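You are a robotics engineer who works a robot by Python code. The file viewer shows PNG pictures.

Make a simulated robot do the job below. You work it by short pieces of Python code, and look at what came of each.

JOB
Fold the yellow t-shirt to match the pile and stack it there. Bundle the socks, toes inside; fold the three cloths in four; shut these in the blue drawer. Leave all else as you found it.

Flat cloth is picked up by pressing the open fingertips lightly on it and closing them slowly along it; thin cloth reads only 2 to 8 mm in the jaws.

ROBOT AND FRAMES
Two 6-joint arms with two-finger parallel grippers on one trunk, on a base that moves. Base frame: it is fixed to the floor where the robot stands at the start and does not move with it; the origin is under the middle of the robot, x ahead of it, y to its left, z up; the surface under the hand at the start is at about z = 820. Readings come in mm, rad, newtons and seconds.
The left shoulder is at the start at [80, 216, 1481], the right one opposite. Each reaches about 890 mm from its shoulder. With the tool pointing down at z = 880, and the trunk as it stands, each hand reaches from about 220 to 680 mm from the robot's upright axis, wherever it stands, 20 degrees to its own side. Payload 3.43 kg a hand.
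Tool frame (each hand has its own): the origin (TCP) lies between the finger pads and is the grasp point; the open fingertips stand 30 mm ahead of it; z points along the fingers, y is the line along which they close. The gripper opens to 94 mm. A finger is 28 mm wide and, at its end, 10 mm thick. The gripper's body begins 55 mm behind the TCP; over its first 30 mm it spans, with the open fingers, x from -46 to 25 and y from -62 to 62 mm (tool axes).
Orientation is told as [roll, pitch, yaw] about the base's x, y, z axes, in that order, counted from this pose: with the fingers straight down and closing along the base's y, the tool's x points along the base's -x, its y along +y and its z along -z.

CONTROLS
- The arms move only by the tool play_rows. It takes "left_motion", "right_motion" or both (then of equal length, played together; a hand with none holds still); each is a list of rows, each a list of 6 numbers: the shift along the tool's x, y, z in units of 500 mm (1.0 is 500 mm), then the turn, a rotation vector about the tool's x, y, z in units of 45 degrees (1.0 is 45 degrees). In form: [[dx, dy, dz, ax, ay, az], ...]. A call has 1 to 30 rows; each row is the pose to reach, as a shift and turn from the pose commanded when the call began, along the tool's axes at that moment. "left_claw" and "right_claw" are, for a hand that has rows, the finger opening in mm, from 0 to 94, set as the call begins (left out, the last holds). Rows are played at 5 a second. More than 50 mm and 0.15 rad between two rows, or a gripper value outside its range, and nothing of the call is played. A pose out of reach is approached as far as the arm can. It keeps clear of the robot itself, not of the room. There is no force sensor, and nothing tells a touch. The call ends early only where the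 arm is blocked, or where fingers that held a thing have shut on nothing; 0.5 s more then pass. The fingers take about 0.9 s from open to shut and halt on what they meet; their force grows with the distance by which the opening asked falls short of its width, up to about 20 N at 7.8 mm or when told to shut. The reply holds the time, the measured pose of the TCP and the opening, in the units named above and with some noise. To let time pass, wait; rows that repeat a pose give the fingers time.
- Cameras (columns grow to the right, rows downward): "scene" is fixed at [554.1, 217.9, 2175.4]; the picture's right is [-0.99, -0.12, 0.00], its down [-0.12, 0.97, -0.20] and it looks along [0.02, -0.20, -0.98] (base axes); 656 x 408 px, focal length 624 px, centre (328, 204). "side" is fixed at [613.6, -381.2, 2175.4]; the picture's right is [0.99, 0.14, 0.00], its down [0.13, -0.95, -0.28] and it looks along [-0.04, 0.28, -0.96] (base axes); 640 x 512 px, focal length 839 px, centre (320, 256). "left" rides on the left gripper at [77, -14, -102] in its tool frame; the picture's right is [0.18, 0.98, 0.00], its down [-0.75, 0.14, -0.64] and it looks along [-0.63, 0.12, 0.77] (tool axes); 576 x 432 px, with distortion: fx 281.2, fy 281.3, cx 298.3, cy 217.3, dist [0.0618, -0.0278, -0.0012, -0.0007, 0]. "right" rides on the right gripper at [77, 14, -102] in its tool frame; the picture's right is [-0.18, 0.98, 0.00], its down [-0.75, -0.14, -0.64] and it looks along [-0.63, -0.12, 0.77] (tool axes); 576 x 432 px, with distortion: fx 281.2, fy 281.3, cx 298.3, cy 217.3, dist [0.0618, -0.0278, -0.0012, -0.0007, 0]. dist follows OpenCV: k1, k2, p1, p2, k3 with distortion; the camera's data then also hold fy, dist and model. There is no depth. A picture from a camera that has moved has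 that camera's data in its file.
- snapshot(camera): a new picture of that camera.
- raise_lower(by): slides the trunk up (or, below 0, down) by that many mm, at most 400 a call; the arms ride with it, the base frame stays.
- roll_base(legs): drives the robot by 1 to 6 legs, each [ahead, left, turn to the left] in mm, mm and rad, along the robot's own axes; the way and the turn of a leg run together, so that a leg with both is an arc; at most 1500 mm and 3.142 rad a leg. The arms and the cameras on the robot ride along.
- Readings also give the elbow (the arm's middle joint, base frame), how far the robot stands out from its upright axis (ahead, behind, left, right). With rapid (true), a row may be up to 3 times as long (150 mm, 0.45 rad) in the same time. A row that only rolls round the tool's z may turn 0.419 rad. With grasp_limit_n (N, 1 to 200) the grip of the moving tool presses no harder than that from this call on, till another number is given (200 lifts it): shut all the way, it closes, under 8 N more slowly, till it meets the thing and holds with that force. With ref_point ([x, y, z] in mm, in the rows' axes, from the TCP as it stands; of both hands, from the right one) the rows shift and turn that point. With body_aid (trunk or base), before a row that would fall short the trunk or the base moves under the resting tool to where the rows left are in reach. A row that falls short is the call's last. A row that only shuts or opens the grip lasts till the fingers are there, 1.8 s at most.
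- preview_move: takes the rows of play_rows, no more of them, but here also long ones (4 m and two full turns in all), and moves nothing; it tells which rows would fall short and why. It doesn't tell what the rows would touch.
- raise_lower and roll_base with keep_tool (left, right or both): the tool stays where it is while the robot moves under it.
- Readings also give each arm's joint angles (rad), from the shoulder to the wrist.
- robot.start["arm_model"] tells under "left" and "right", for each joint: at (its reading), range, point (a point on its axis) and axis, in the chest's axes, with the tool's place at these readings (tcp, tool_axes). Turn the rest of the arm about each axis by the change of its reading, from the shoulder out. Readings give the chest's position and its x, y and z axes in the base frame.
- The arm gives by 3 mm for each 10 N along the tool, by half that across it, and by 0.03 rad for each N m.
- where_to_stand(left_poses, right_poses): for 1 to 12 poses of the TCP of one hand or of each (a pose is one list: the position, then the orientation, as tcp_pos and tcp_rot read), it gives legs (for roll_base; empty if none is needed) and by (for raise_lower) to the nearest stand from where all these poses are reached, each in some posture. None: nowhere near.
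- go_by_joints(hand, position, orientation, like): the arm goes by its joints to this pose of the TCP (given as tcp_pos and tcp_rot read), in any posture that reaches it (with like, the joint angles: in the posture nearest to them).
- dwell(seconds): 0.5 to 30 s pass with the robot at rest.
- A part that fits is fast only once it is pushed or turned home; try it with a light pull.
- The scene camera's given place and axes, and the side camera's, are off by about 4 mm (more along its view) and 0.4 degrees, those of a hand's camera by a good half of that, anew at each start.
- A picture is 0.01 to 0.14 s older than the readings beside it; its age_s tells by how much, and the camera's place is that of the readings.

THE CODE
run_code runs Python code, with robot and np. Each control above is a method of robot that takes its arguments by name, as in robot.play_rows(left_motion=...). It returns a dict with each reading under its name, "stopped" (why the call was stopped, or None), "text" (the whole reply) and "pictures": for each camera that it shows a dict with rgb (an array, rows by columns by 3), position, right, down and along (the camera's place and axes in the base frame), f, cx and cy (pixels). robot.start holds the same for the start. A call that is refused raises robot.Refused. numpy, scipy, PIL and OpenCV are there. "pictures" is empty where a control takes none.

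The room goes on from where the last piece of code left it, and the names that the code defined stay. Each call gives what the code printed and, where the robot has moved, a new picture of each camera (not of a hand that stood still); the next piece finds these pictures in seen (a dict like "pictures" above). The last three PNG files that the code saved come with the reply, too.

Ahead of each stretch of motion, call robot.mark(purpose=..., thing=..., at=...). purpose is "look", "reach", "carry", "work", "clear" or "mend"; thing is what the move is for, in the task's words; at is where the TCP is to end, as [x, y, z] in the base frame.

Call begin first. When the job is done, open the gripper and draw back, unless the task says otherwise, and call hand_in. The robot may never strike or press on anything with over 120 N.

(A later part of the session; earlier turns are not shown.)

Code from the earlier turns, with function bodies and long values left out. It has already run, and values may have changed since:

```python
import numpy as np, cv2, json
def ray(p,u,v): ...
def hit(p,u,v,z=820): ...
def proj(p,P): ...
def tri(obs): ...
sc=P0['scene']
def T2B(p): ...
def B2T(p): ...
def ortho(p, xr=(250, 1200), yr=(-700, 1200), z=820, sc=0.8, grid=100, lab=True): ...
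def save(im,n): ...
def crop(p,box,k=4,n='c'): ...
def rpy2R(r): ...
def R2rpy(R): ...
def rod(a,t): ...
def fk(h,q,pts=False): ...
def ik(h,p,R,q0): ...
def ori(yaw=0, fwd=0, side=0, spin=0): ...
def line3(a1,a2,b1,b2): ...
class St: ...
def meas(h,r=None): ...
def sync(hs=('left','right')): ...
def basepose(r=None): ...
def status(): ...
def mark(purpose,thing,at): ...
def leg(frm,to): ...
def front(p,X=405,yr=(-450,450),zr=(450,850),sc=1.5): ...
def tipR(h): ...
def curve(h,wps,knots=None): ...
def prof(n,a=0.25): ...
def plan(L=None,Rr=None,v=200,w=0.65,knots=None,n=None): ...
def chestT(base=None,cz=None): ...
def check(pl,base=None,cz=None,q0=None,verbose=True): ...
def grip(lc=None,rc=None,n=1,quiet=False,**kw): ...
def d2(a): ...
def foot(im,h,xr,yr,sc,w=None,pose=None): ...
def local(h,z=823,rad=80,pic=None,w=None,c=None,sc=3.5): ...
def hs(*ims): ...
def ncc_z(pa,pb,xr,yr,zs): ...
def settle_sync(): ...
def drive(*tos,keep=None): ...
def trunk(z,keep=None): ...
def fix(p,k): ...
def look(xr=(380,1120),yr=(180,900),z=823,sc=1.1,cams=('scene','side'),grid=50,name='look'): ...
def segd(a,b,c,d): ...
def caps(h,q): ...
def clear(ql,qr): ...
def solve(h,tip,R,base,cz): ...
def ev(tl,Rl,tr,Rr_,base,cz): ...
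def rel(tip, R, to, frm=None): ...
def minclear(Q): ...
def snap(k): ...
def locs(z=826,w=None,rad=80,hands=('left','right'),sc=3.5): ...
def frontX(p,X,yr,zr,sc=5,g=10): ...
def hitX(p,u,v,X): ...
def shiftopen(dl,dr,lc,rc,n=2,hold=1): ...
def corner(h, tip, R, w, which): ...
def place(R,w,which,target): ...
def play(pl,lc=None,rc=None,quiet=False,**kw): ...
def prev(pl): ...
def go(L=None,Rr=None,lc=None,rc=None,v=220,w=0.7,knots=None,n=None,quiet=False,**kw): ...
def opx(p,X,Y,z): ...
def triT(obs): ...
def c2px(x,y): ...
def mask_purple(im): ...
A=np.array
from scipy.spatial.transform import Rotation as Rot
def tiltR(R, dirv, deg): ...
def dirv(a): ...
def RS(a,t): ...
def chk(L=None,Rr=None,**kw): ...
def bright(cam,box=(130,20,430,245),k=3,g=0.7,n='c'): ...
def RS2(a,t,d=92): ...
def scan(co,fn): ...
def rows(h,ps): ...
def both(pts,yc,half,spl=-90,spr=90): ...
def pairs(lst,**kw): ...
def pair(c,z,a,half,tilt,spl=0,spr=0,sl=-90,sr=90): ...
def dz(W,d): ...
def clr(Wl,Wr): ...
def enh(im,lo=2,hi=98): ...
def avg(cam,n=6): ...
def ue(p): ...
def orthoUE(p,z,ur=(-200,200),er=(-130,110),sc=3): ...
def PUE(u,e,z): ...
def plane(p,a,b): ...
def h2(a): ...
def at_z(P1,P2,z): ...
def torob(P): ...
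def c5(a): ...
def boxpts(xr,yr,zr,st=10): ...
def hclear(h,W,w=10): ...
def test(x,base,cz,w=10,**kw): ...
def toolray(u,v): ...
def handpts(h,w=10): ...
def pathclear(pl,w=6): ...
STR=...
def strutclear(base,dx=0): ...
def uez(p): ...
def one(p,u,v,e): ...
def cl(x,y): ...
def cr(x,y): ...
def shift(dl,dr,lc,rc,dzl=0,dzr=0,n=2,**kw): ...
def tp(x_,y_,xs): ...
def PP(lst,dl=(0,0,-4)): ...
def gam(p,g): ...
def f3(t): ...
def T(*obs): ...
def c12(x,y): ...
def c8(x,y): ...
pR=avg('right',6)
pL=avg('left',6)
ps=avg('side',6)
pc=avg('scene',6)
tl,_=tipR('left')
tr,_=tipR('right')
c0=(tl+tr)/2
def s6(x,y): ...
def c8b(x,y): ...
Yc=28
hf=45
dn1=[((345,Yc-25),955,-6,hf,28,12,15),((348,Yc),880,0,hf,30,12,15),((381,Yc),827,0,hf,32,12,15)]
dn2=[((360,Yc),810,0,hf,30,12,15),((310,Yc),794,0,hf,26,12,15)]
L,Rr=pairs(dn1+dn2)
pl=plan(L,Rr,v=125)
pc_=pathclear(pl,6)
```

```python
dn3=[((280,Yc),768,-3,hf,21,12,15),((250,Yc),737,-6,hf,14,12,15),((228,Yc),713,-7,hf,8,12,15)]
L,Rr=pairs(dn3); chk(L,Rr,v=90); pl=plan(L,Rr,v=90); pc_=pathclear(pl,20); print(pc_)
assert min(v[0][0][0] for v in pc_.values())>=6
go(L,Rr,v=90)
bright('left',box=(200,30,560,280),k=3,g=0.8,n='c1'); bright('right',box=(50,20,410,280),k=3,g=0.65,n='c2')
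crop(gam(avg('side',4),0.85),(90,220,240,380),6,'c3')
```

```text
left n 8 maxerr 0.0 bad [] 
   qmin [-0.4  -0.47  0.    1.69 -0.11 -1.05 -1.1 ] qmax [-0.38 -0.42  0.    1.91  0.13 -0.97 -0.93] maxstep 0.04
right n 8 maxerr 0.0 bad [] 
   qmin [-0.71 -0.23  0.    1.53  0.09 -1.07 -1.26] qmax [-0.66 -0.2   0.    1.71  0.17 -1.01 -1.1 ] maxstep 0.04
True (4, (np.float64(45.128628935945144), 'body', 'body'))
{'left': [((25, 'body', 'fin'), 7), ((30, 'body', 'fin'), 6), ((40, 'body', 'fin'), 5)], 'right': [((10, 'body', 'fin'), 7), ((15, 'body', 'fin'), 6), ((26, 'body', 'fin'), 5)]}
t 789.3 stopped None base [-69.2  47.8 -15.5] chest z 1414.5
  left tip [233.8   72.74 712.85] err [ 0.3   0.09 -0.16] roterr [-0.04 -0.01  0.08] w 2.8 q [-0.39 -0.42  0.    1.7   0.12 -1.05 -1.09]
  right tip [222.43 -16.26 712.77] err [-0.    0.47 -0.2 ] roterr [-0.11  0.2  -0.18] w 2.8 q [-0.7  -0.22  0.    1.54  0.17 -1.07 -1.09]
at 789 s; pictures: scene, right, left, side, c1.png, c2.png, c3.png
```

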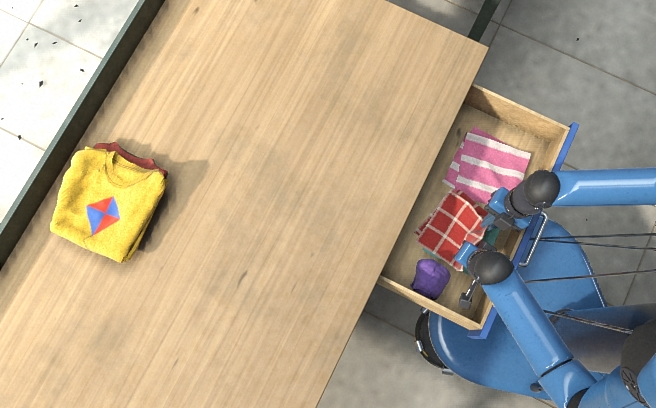

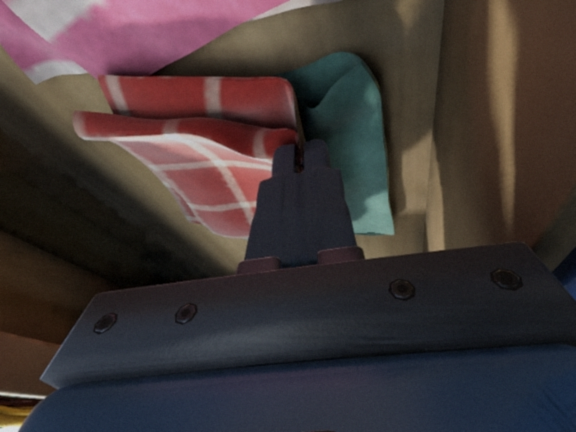

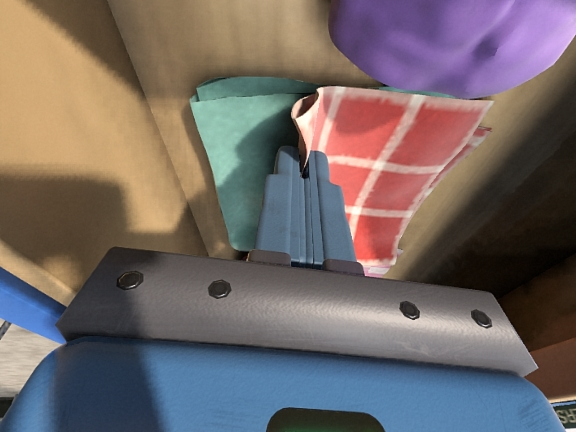

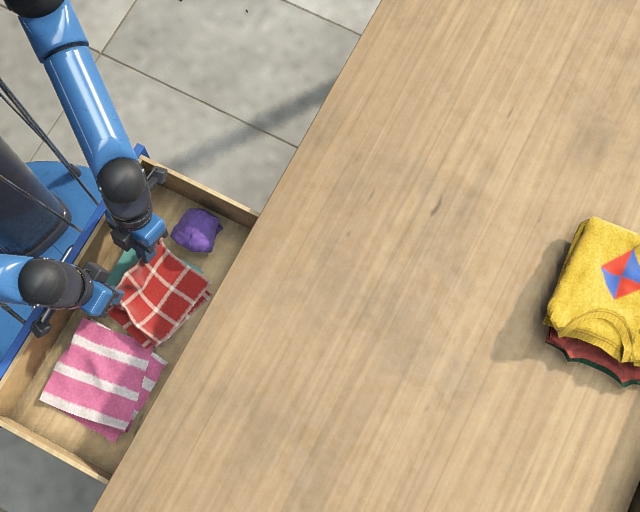

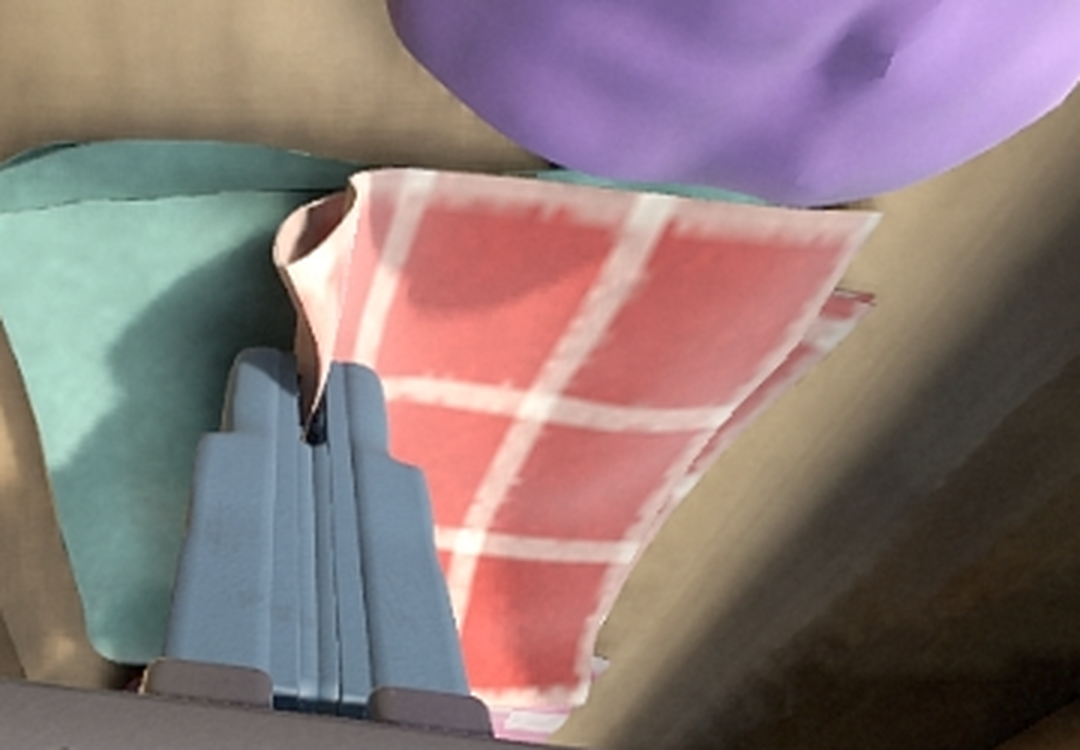

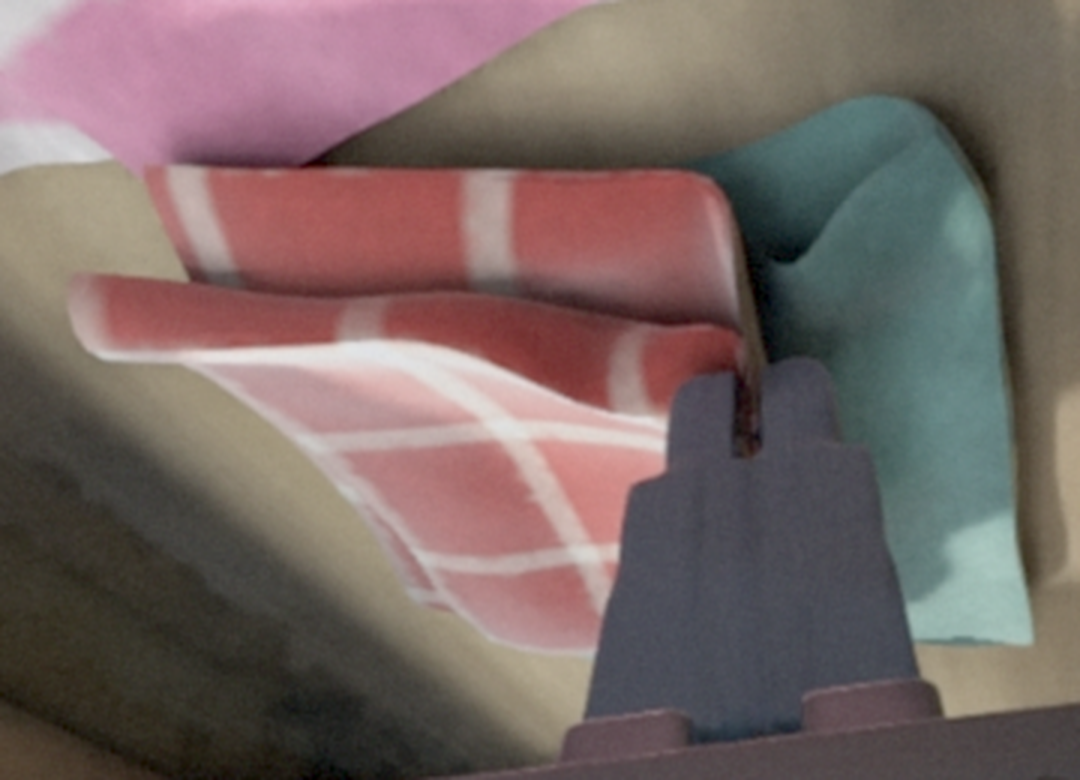

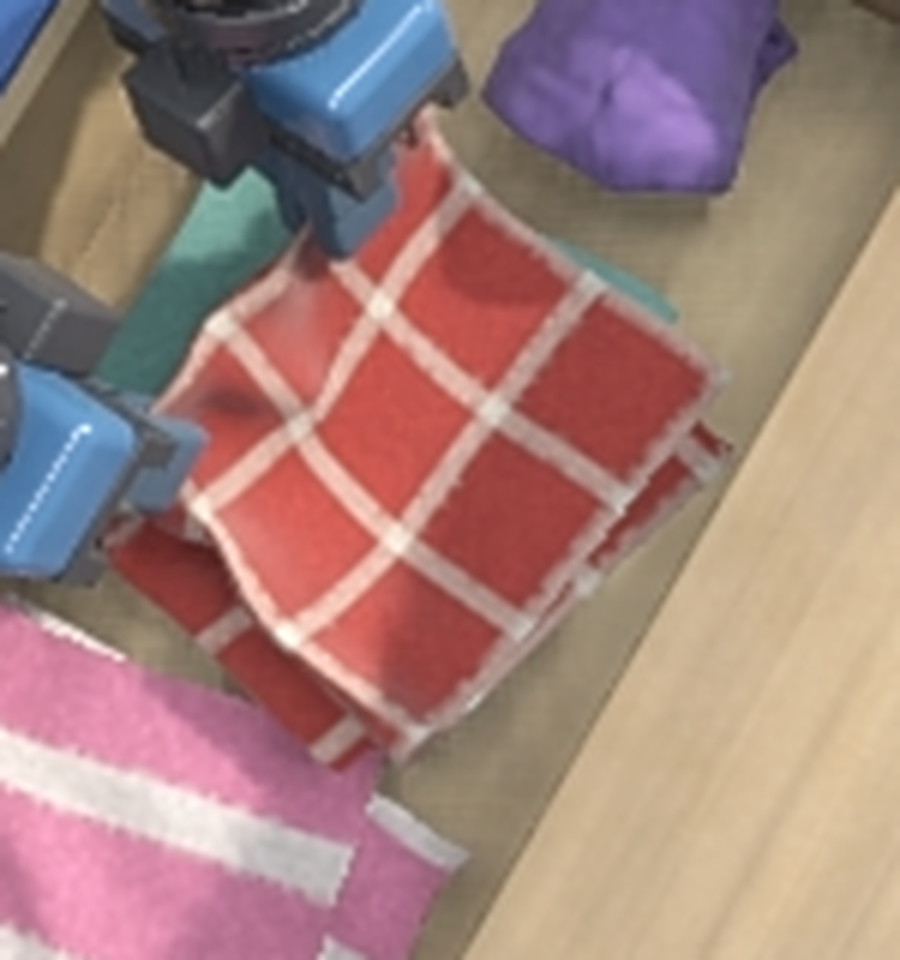

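```python
L,Rr=pairs([((214,Yc),717,-6,hf,6,12,15)]); pl=plan(L,Rr,v=45); pc_=pathclear(pl,20); print(pc_)
assert min(v[0][0][0] for v in pc_.values())>=6
go(L,Rr,v=45,quiet=True)
mark('clear','red checked cloth',[235,Yc,900])
L,Rr=pairs([((204,Yc),741,-4,hf+2,5,12,15),((212,Yc),795,-2,hf+8,7,10,12),((238,Yc),872,0,72,9,7,8)])
pl=plan(L,Rr,v=160); pc_=pathclear(pl,20); print(pc_)
assert min(v[0][0][0] for v in pc_.values())>=6 and prev(pl)
grip(19,19,quiet=True)
go(L,Rr,v=160)
bright('left',box=(150,0,480,260),k=3,g=0.8,n='c1'); bright('right',box=(100,0,430,260),k=3,g=0.65,n='c2')
crop(gam(avg('side',4),0.85),(80,200,240,380),6,'c3')
```

```text
{'left': [((20, 'body', 'fin'), 1), ((22, 'body', 'fin'), 0)], 'right': [((6, 'body', 'front'), 1), ((7, 'body', 'front'), 0)]}
{'left': [((20, 'fing', 'fin'), 0), ((22, 'fing', 'fin'), 1), ((35, 'fing', 'fin'), 2)], 'right': [((11, 'fing', 'fin'), 0), ((14, 'fing', 'fin'), 1), ((30, 'fing', 'fin'), 2)]}
t 793.0 stopped None base [-69.3  47.9 -15.5] chest z 1414.5
  left tip [238.01 100.28 871.98] err [ 0.04  0.22 -0.01] roterr [0.1  0.07 0.1 ] w 18.8 q [-0.4  -0.52  0.    2.27 -0.   -1.56 -0.91]
  right tip [237.66 -44.08 871.97] err [-0.42 -0.05 -0.04] roterr [-0.1  -0.2   0.21] w 18.8 q [-0.66 -0.23  0.    2.07  0.07 -1.64 -1.18]
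at 793 s; pictures: scene, right, left, side, c1.png, c2.png, c3.png
```

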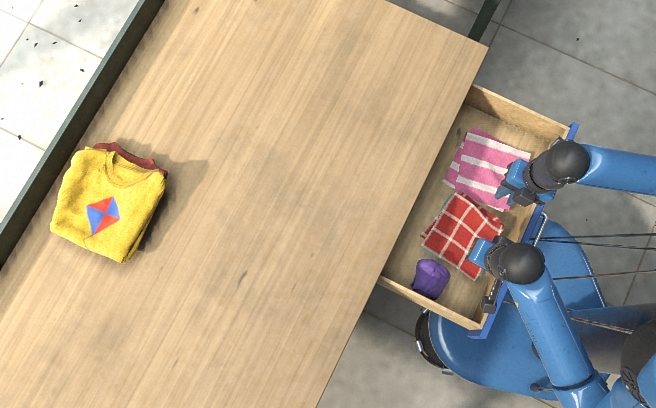

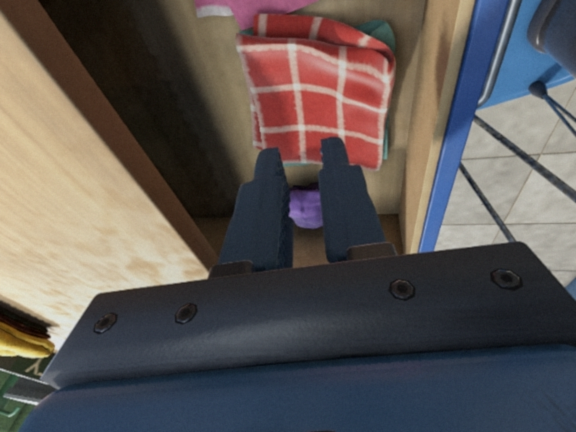

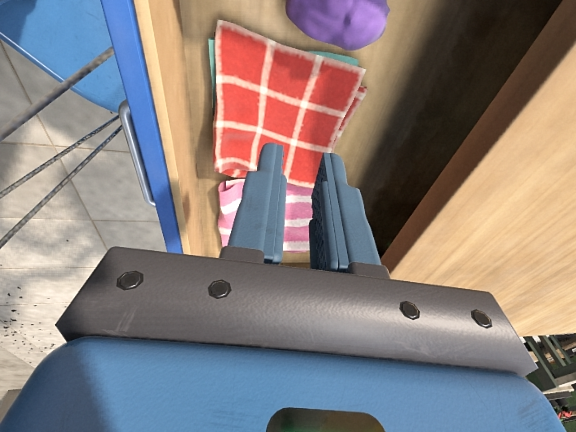

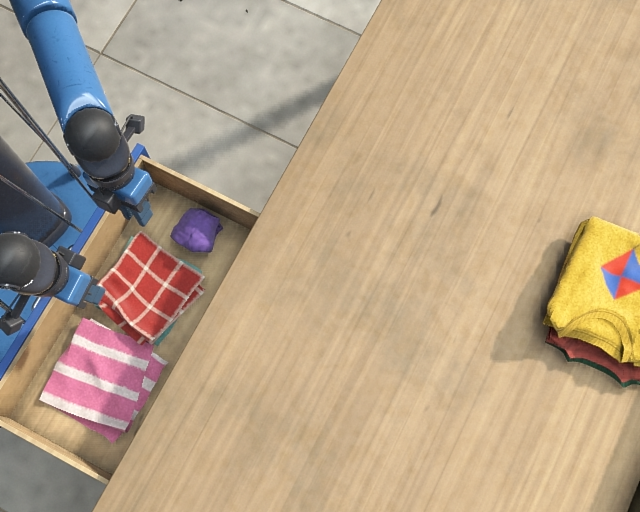

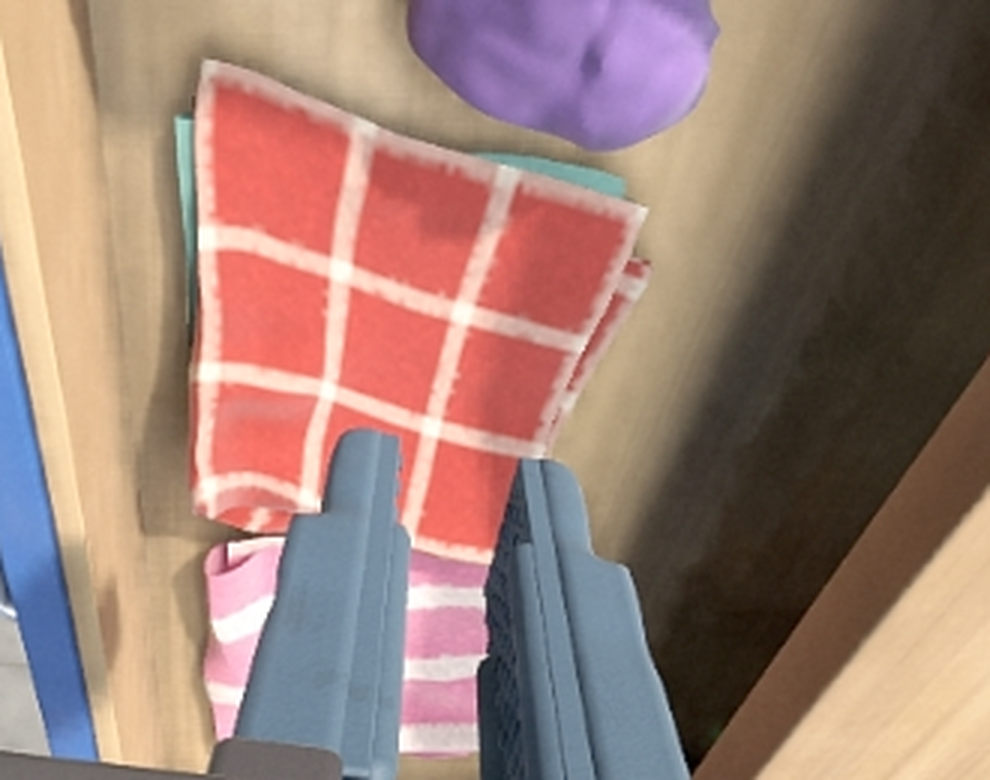

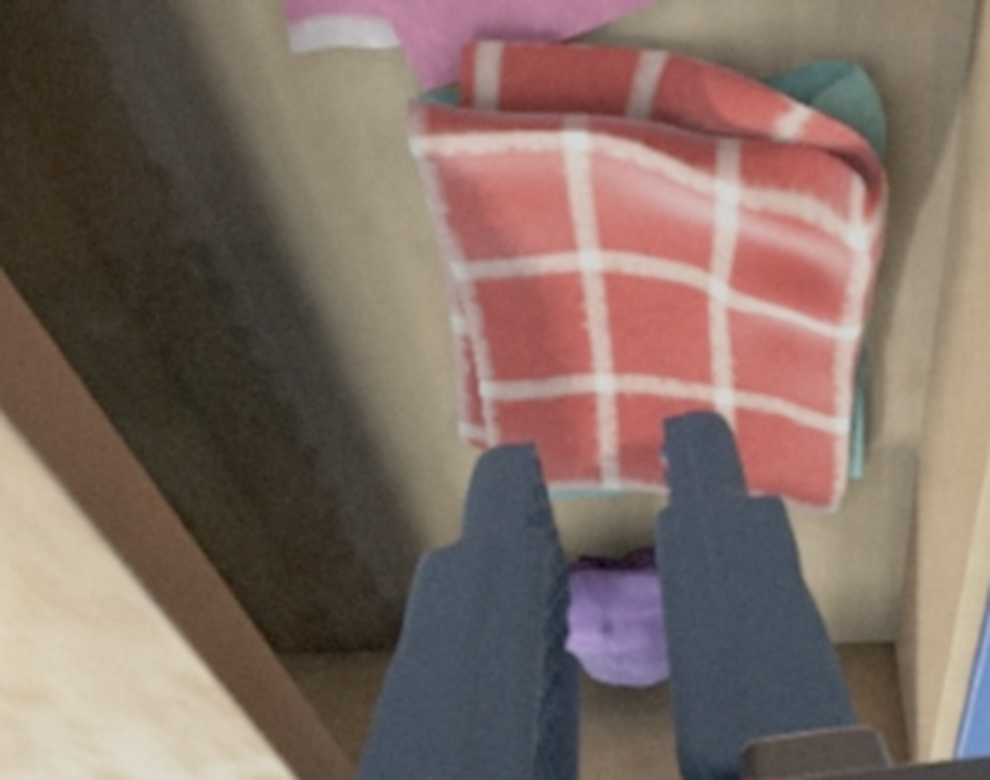

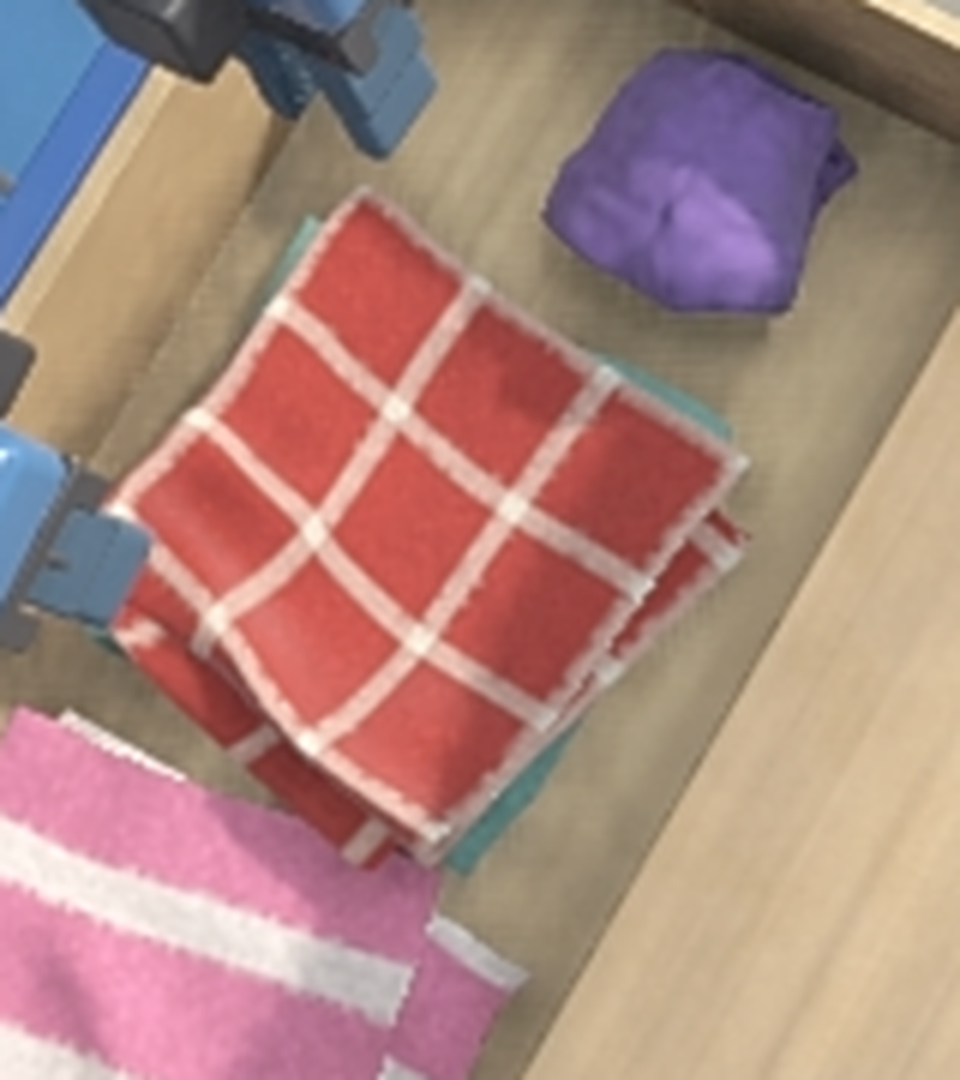

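```python
pR=avg('right',6); pL=avg('left',6)
print('L top outer/inner',[np.round(B2T(hit(pL,u,v,781))) for u,v in [(108,5),(128,5),(166,250),(181,250)]])
print('R top inner/outer',[np.round(B2T(hit(pR,u,v,781))) for u,v in [(477,5),(419,250),(432,250)]])
print('table edge L',[np.round(B2T(hit(pL,u,v,820.4))) for u,v in [(575,45),(388,270)]],'R',[np.round(B2T(hit(pR,u,v,820.4))) for u,v in [(2,25),(205,265)]])
Yp=-100
def RP(t): return tiltR(ori(spin=90),dirv(0),-t)
ap=[(A([165,-75,862.]),RP(8)),(A([108,Yp,812.]),RP(9)),(A([104,Yp,750.]),RP(12))]
push=[(A([130,Yp,748.]),RP(13)),(A([260,Yp,747.]),RP(20)),(A([372,Yp,746.]),RP(26))]
print(chk(None,ap+push,v=150), prev(plan(None,ap+push,v=150)))
pl=plan(None,ap,v=150); print(pathclear(pl,2))
print(hclear('right',(A([390,Yp,746.]),RP(26)),2))
# distance of the hand to the struts
b=basepose(); Rz=Rot.from_euler('z',b[2],degrees=True).as_matrix()
SP=np.vstack([(a+(c-a)*np.linspace(0,1.3,120)[:,None])@Rz.T+A([b[0],b[1],0]) for a,c in STR])
HP=np.vstack(list(handpts('right',2).values()))
print('strut',[round(float(np.linalg.norm((p+HP@R.T)[:,None]-SP[None],axis=2).min())) for p,R in pl['right']])
```

```text
L top outer/inner [array([134., 134., 781.]), array([145., 136., 781.]), array([130., -99., 781.]), array([ 146., -100.,  781.])]
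R top inner/outer [array([141., -78., 781.]), array([140., 162., 781.]), array([126., 161., 781.])]
table edge L [array([404., 166., 820.]), array([395., -87., 820.])] R [array([ 404., -117.,  820.]), array([397., 141., 820.])]
left n 25 maxerr 0.0 bad [] 
   qmin [-0.39 -0.52  0.    2.27  0.   -1.55 -0.92] qmax [-0.39 -0.52  0.    2.27  0.   -1.55 -0.92] maxstep 0.00
right n 25 maxerr 0.0 bad [] 
   qmin [-0.92 -0.59  0.    1.43 -0.14 -1.66 -1.27] qmax [-0.52 -0.04  0.    2.19  0.06 -0.95 -0.89] maxstep 0.10
True (0, (np.float64(79.61179283126302), 'body', 'body'))
True True
{'right': [((10, 'fing', 'front'), 9), ((11, 'fing', 'front'), 8), ((12, 'fing', 'front'), 7)]}
(7, 'fing', 'table')
strut [145, 128, 109, 94, 84, 82, 84, 85, 76, 71]
at 793 s; pictures: scene, side
```

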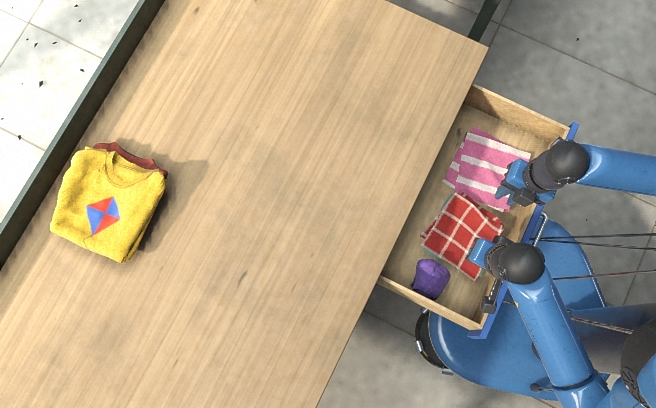

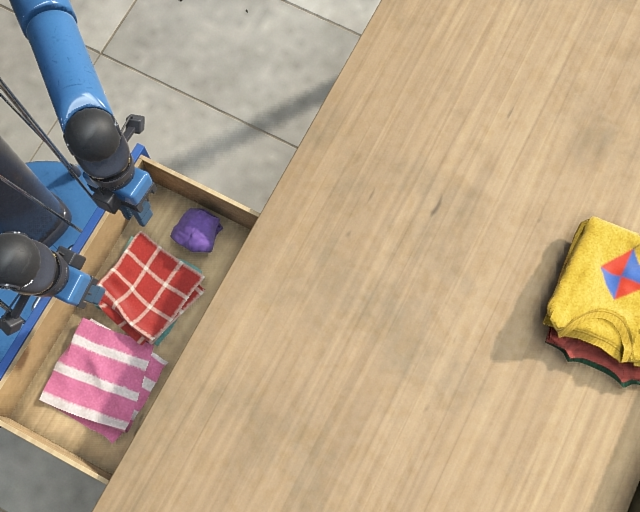

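```python
mark('reach','blue drawer',[98,Yp,779])
go(None,ap,rc=0,v=160,quiet=True)
mark('work','blue drawer',[377,Yp,773])
go(None,push,v=120)
save(hs(gam(snap('right'),0.7)['rgb'],gam(snap('left'),0.8)['rgb']),'h')
```

```text
t 798.4 stopped None base [-69.3  47.9 -15.5] chest z 1414.5
  left tip [236.77 100.35 872.39] err [-1.26  0.29  0.39] roterr [ 0.09 -0.04  0.11] w 18.8 q [-0.4  -0.52  0.    2.27 -0.   -1.56 -0.91]
  right tip [ 366.25 -100.6   746.3 ] err [-5.46 -0.55  0.44] roterr [-0.11  0.62  0.  ] w 0.0 q [-0.52 -0.05  0.    1.44 -0.13 -0.97 -1.27]
at 799 s; pictures: scene, right, side, h.png
```

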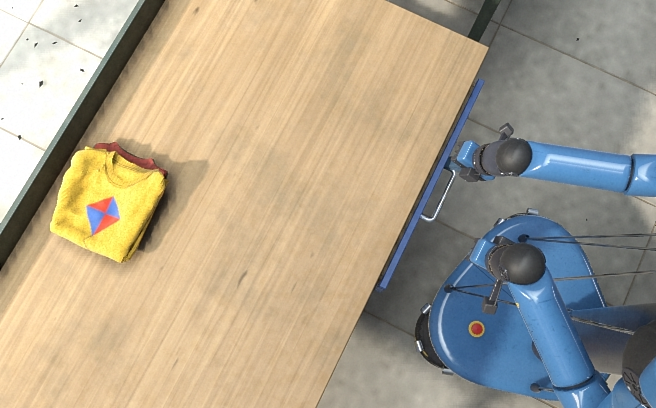

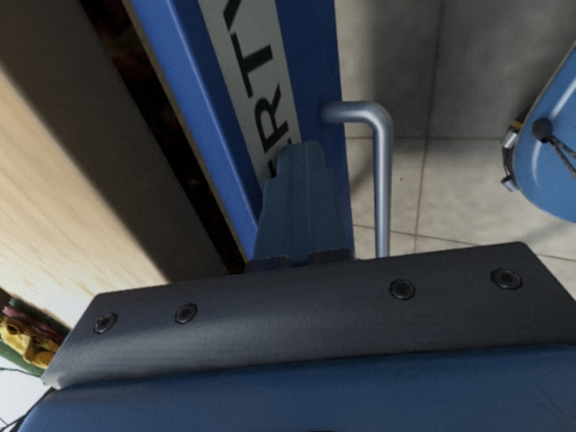

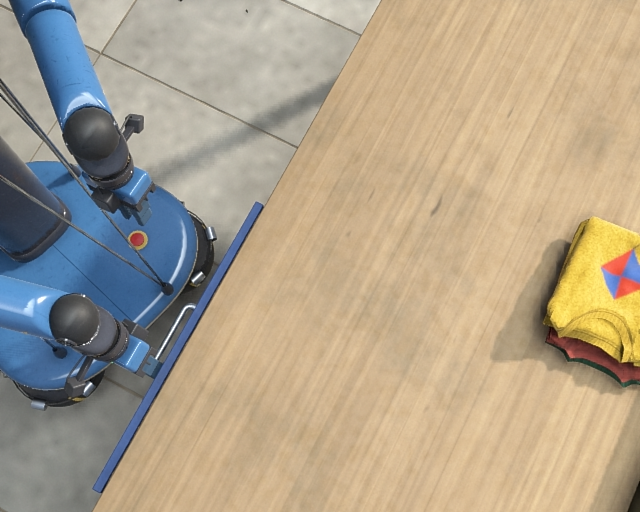

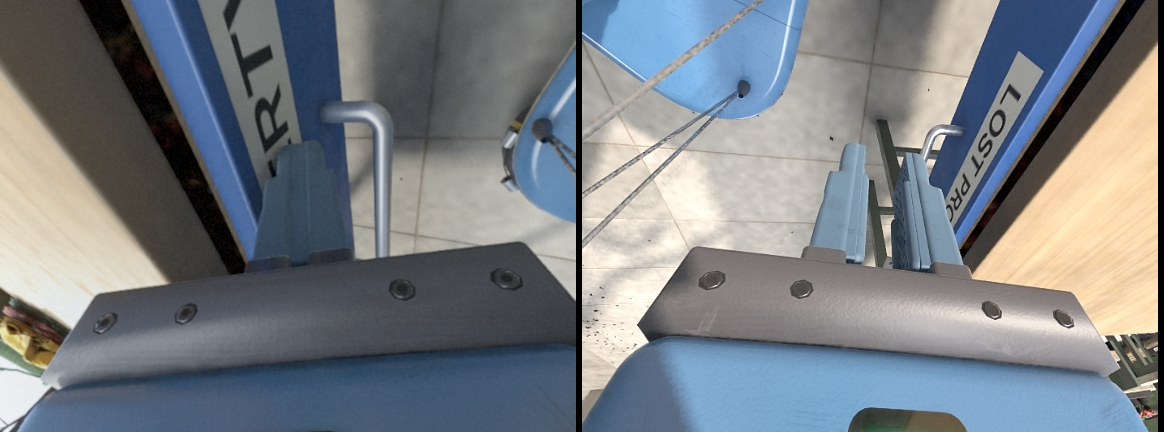

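```python
def handleX(p,z=696):
    im=ortho(p,(320,400),(-90,20),z,4,0).astype(float); g=im.min(2).mean(1); xs=400-np.arange(len(g))/4
    g=g-np.convolve(g,np.ones(61)/61,'same'); g[:20]=0; g[-20:]=0
    i=np.argmax(g); w=np.clip(g[i-10:i+11],0,None); return round(float((xs[i-10:i+11]*w).sum()/w.sum()),1)
sc0=fix(sc,'scene') if np.allclose(sc['position'],[554.1,217.9,2175.4],atol=0.2) else sc
pc=avg('scene',8); print(np.round(sc0['position'],1),np.round(pc['position'],1))
print(handleX(sc0),handleX(pc))
save(hs(ortho(sc0,(310,430),(-130,60),696,3,20),ortho(pc,(310,430),(-130,60),696,3,20)),'o')
```

```text
[ 544.5  211.7 2175.4] [ 544.5  211.7 2175.4]
366.0 336.1
at 799 s; pictures: o.png
```

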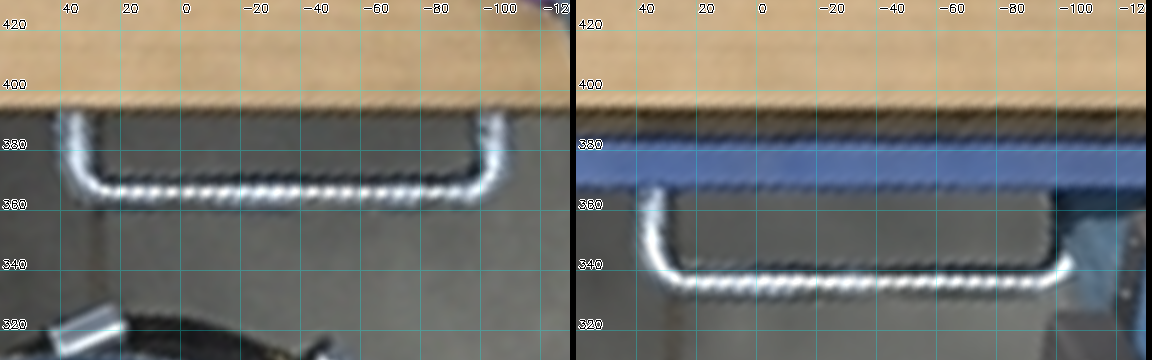

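```python
print(hclear('right',(A([398,Yp,744.]),RP(33)),0))
mark('work','blue drawer',[387,Yp,769])
go(None,[(A([388,Yp,745.]),RP(31)),(A([403.5,Yp,744.]),RP(33))],v=40,w=0.3)
pc=avg('scene',8); print(handleX(sc0),handleX(pc))
save(hs(ortho(sc0,(310,430),(-130,60),696,3,20),ortho(pc,(310,430),(-130,60),696,3,20)),'o')
```

```text
(7, 'fing', 'table')
t 800.3 stopped None base [-69.3  47.9 -15.5] chest z 1414.6
  left tip [236.04 100.3  872.59] err [-1.98  0.25  0.59] roterr [ 0.09 -0.05 -0.  ] w 18.8 q [-0.4  -0.52  0.    2.27 -0.   -1.56 -0.91]
  right tip [ 396.69 -100.58  745.23] err [-6.63 -0.58  1.34] roterr [-0.   0.4  0. ] w 0.0 q [-0.51 -0.02  0.    1.36 -0.18 -0.79 -1.24]
366.0 366.0
at 800 s; pictures: scene, right, side, o.png
```

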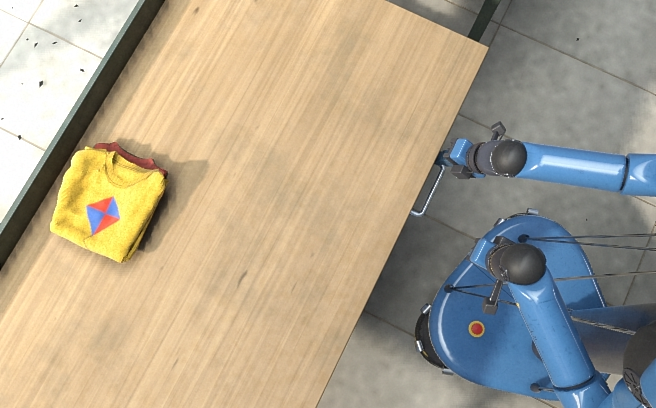

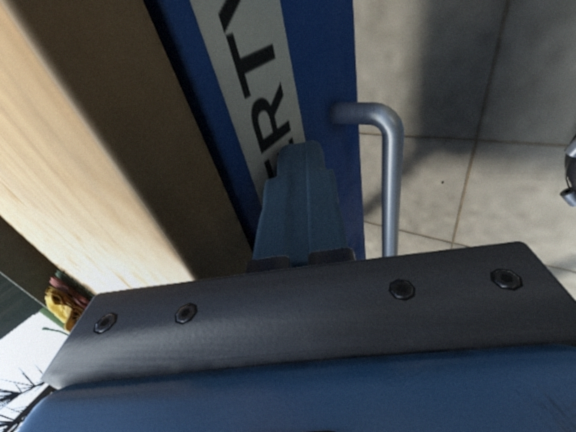

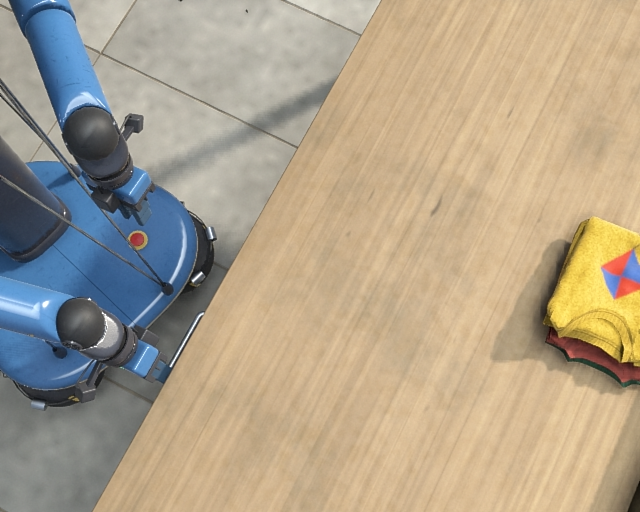

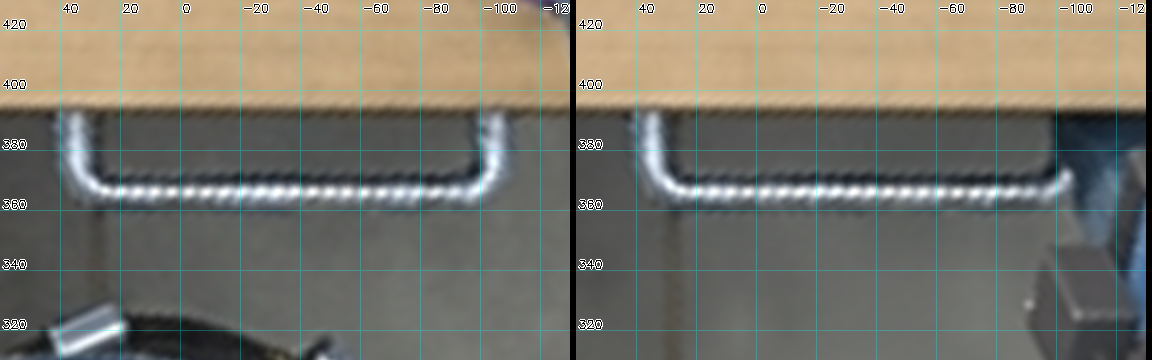

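```python
mark('clear','blue drawer',[245,-150,900])
go(None,[(A([378,Yp,760.]),RP(31)),(A([340,Yp-8,795.]),RP(25))],v=110,quiet=True)
go([tipR('left')],[(A([250,-150,872.]),RP(10))],lc=70,rc=70,v=200)
pc=avg('scene',10); ps=avg('side',10); print('handle start/now',handleX(sc0),handleX(pc))
save(hs(ortho(sc0,(850,1140),(180,500),850,2,50),ortho(pc,(850,1140),(180,500),865,2,50)),'o')
```

```text
t 803.5 stopped None base [-69.3  47.9 -15.5] chest z 1414.5
  left tip [238.23 100.25 872.18] err [0.26 0.19 0.19] roterr [0.1  0.07 0.1 ] w 70.0 q [-0.4  -0.52  0.    2.27  0.   -1.56 -0.91]
  right tip [ 250.34 -149.55  872.27] err [0.23 0.37 0.26] roterr [ 0.17 -0.2  -0.11] w 70.4 q [-0.39 -0.26  0.    2.1  -0.02 -1.66 -1.46]
handle start/now 366.0 365.9
at 804 s; pictures: scene, right, left, side, o.png
```

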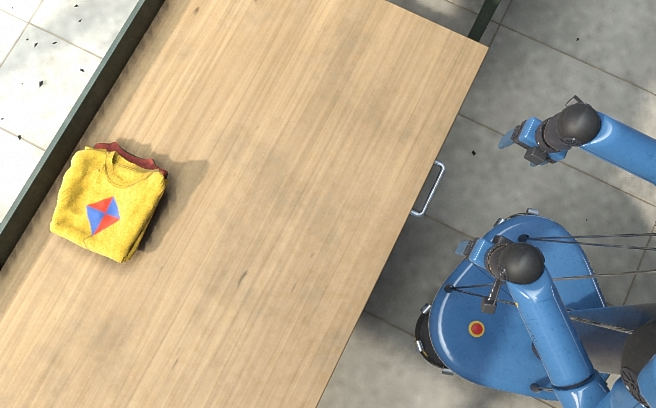

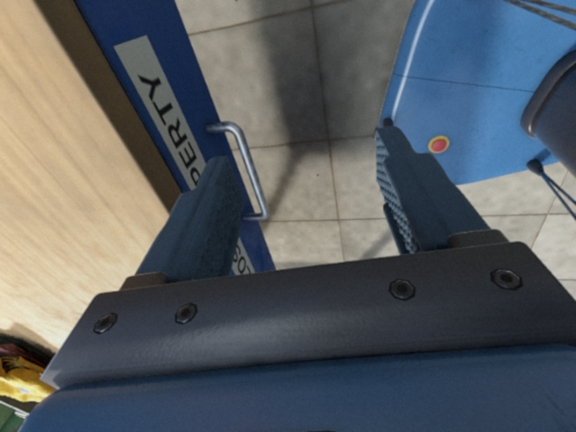

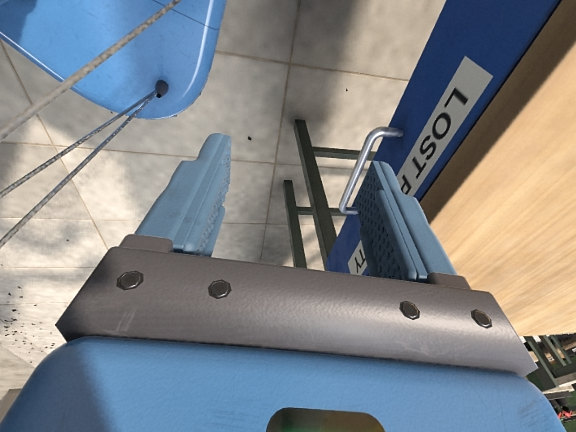

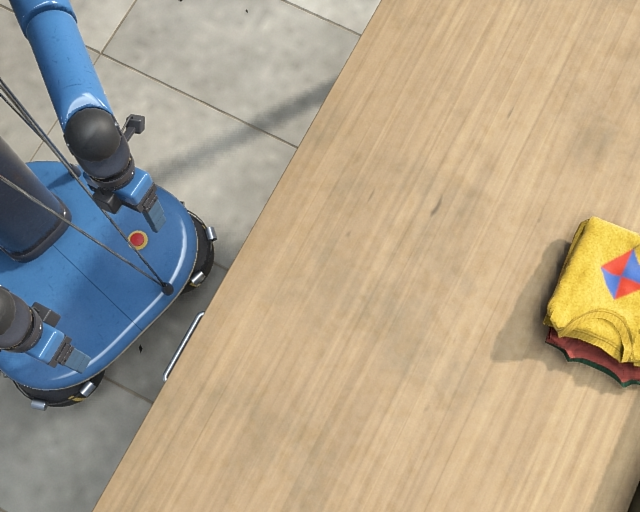

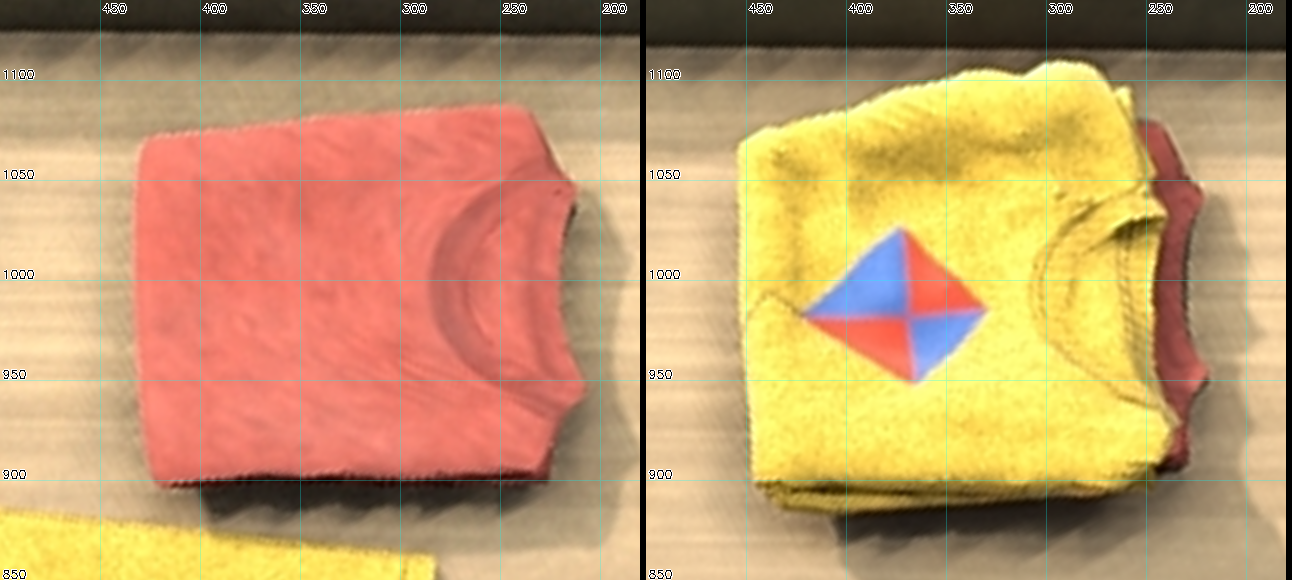

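Request:
hand_in()

```text
Handed in.
```

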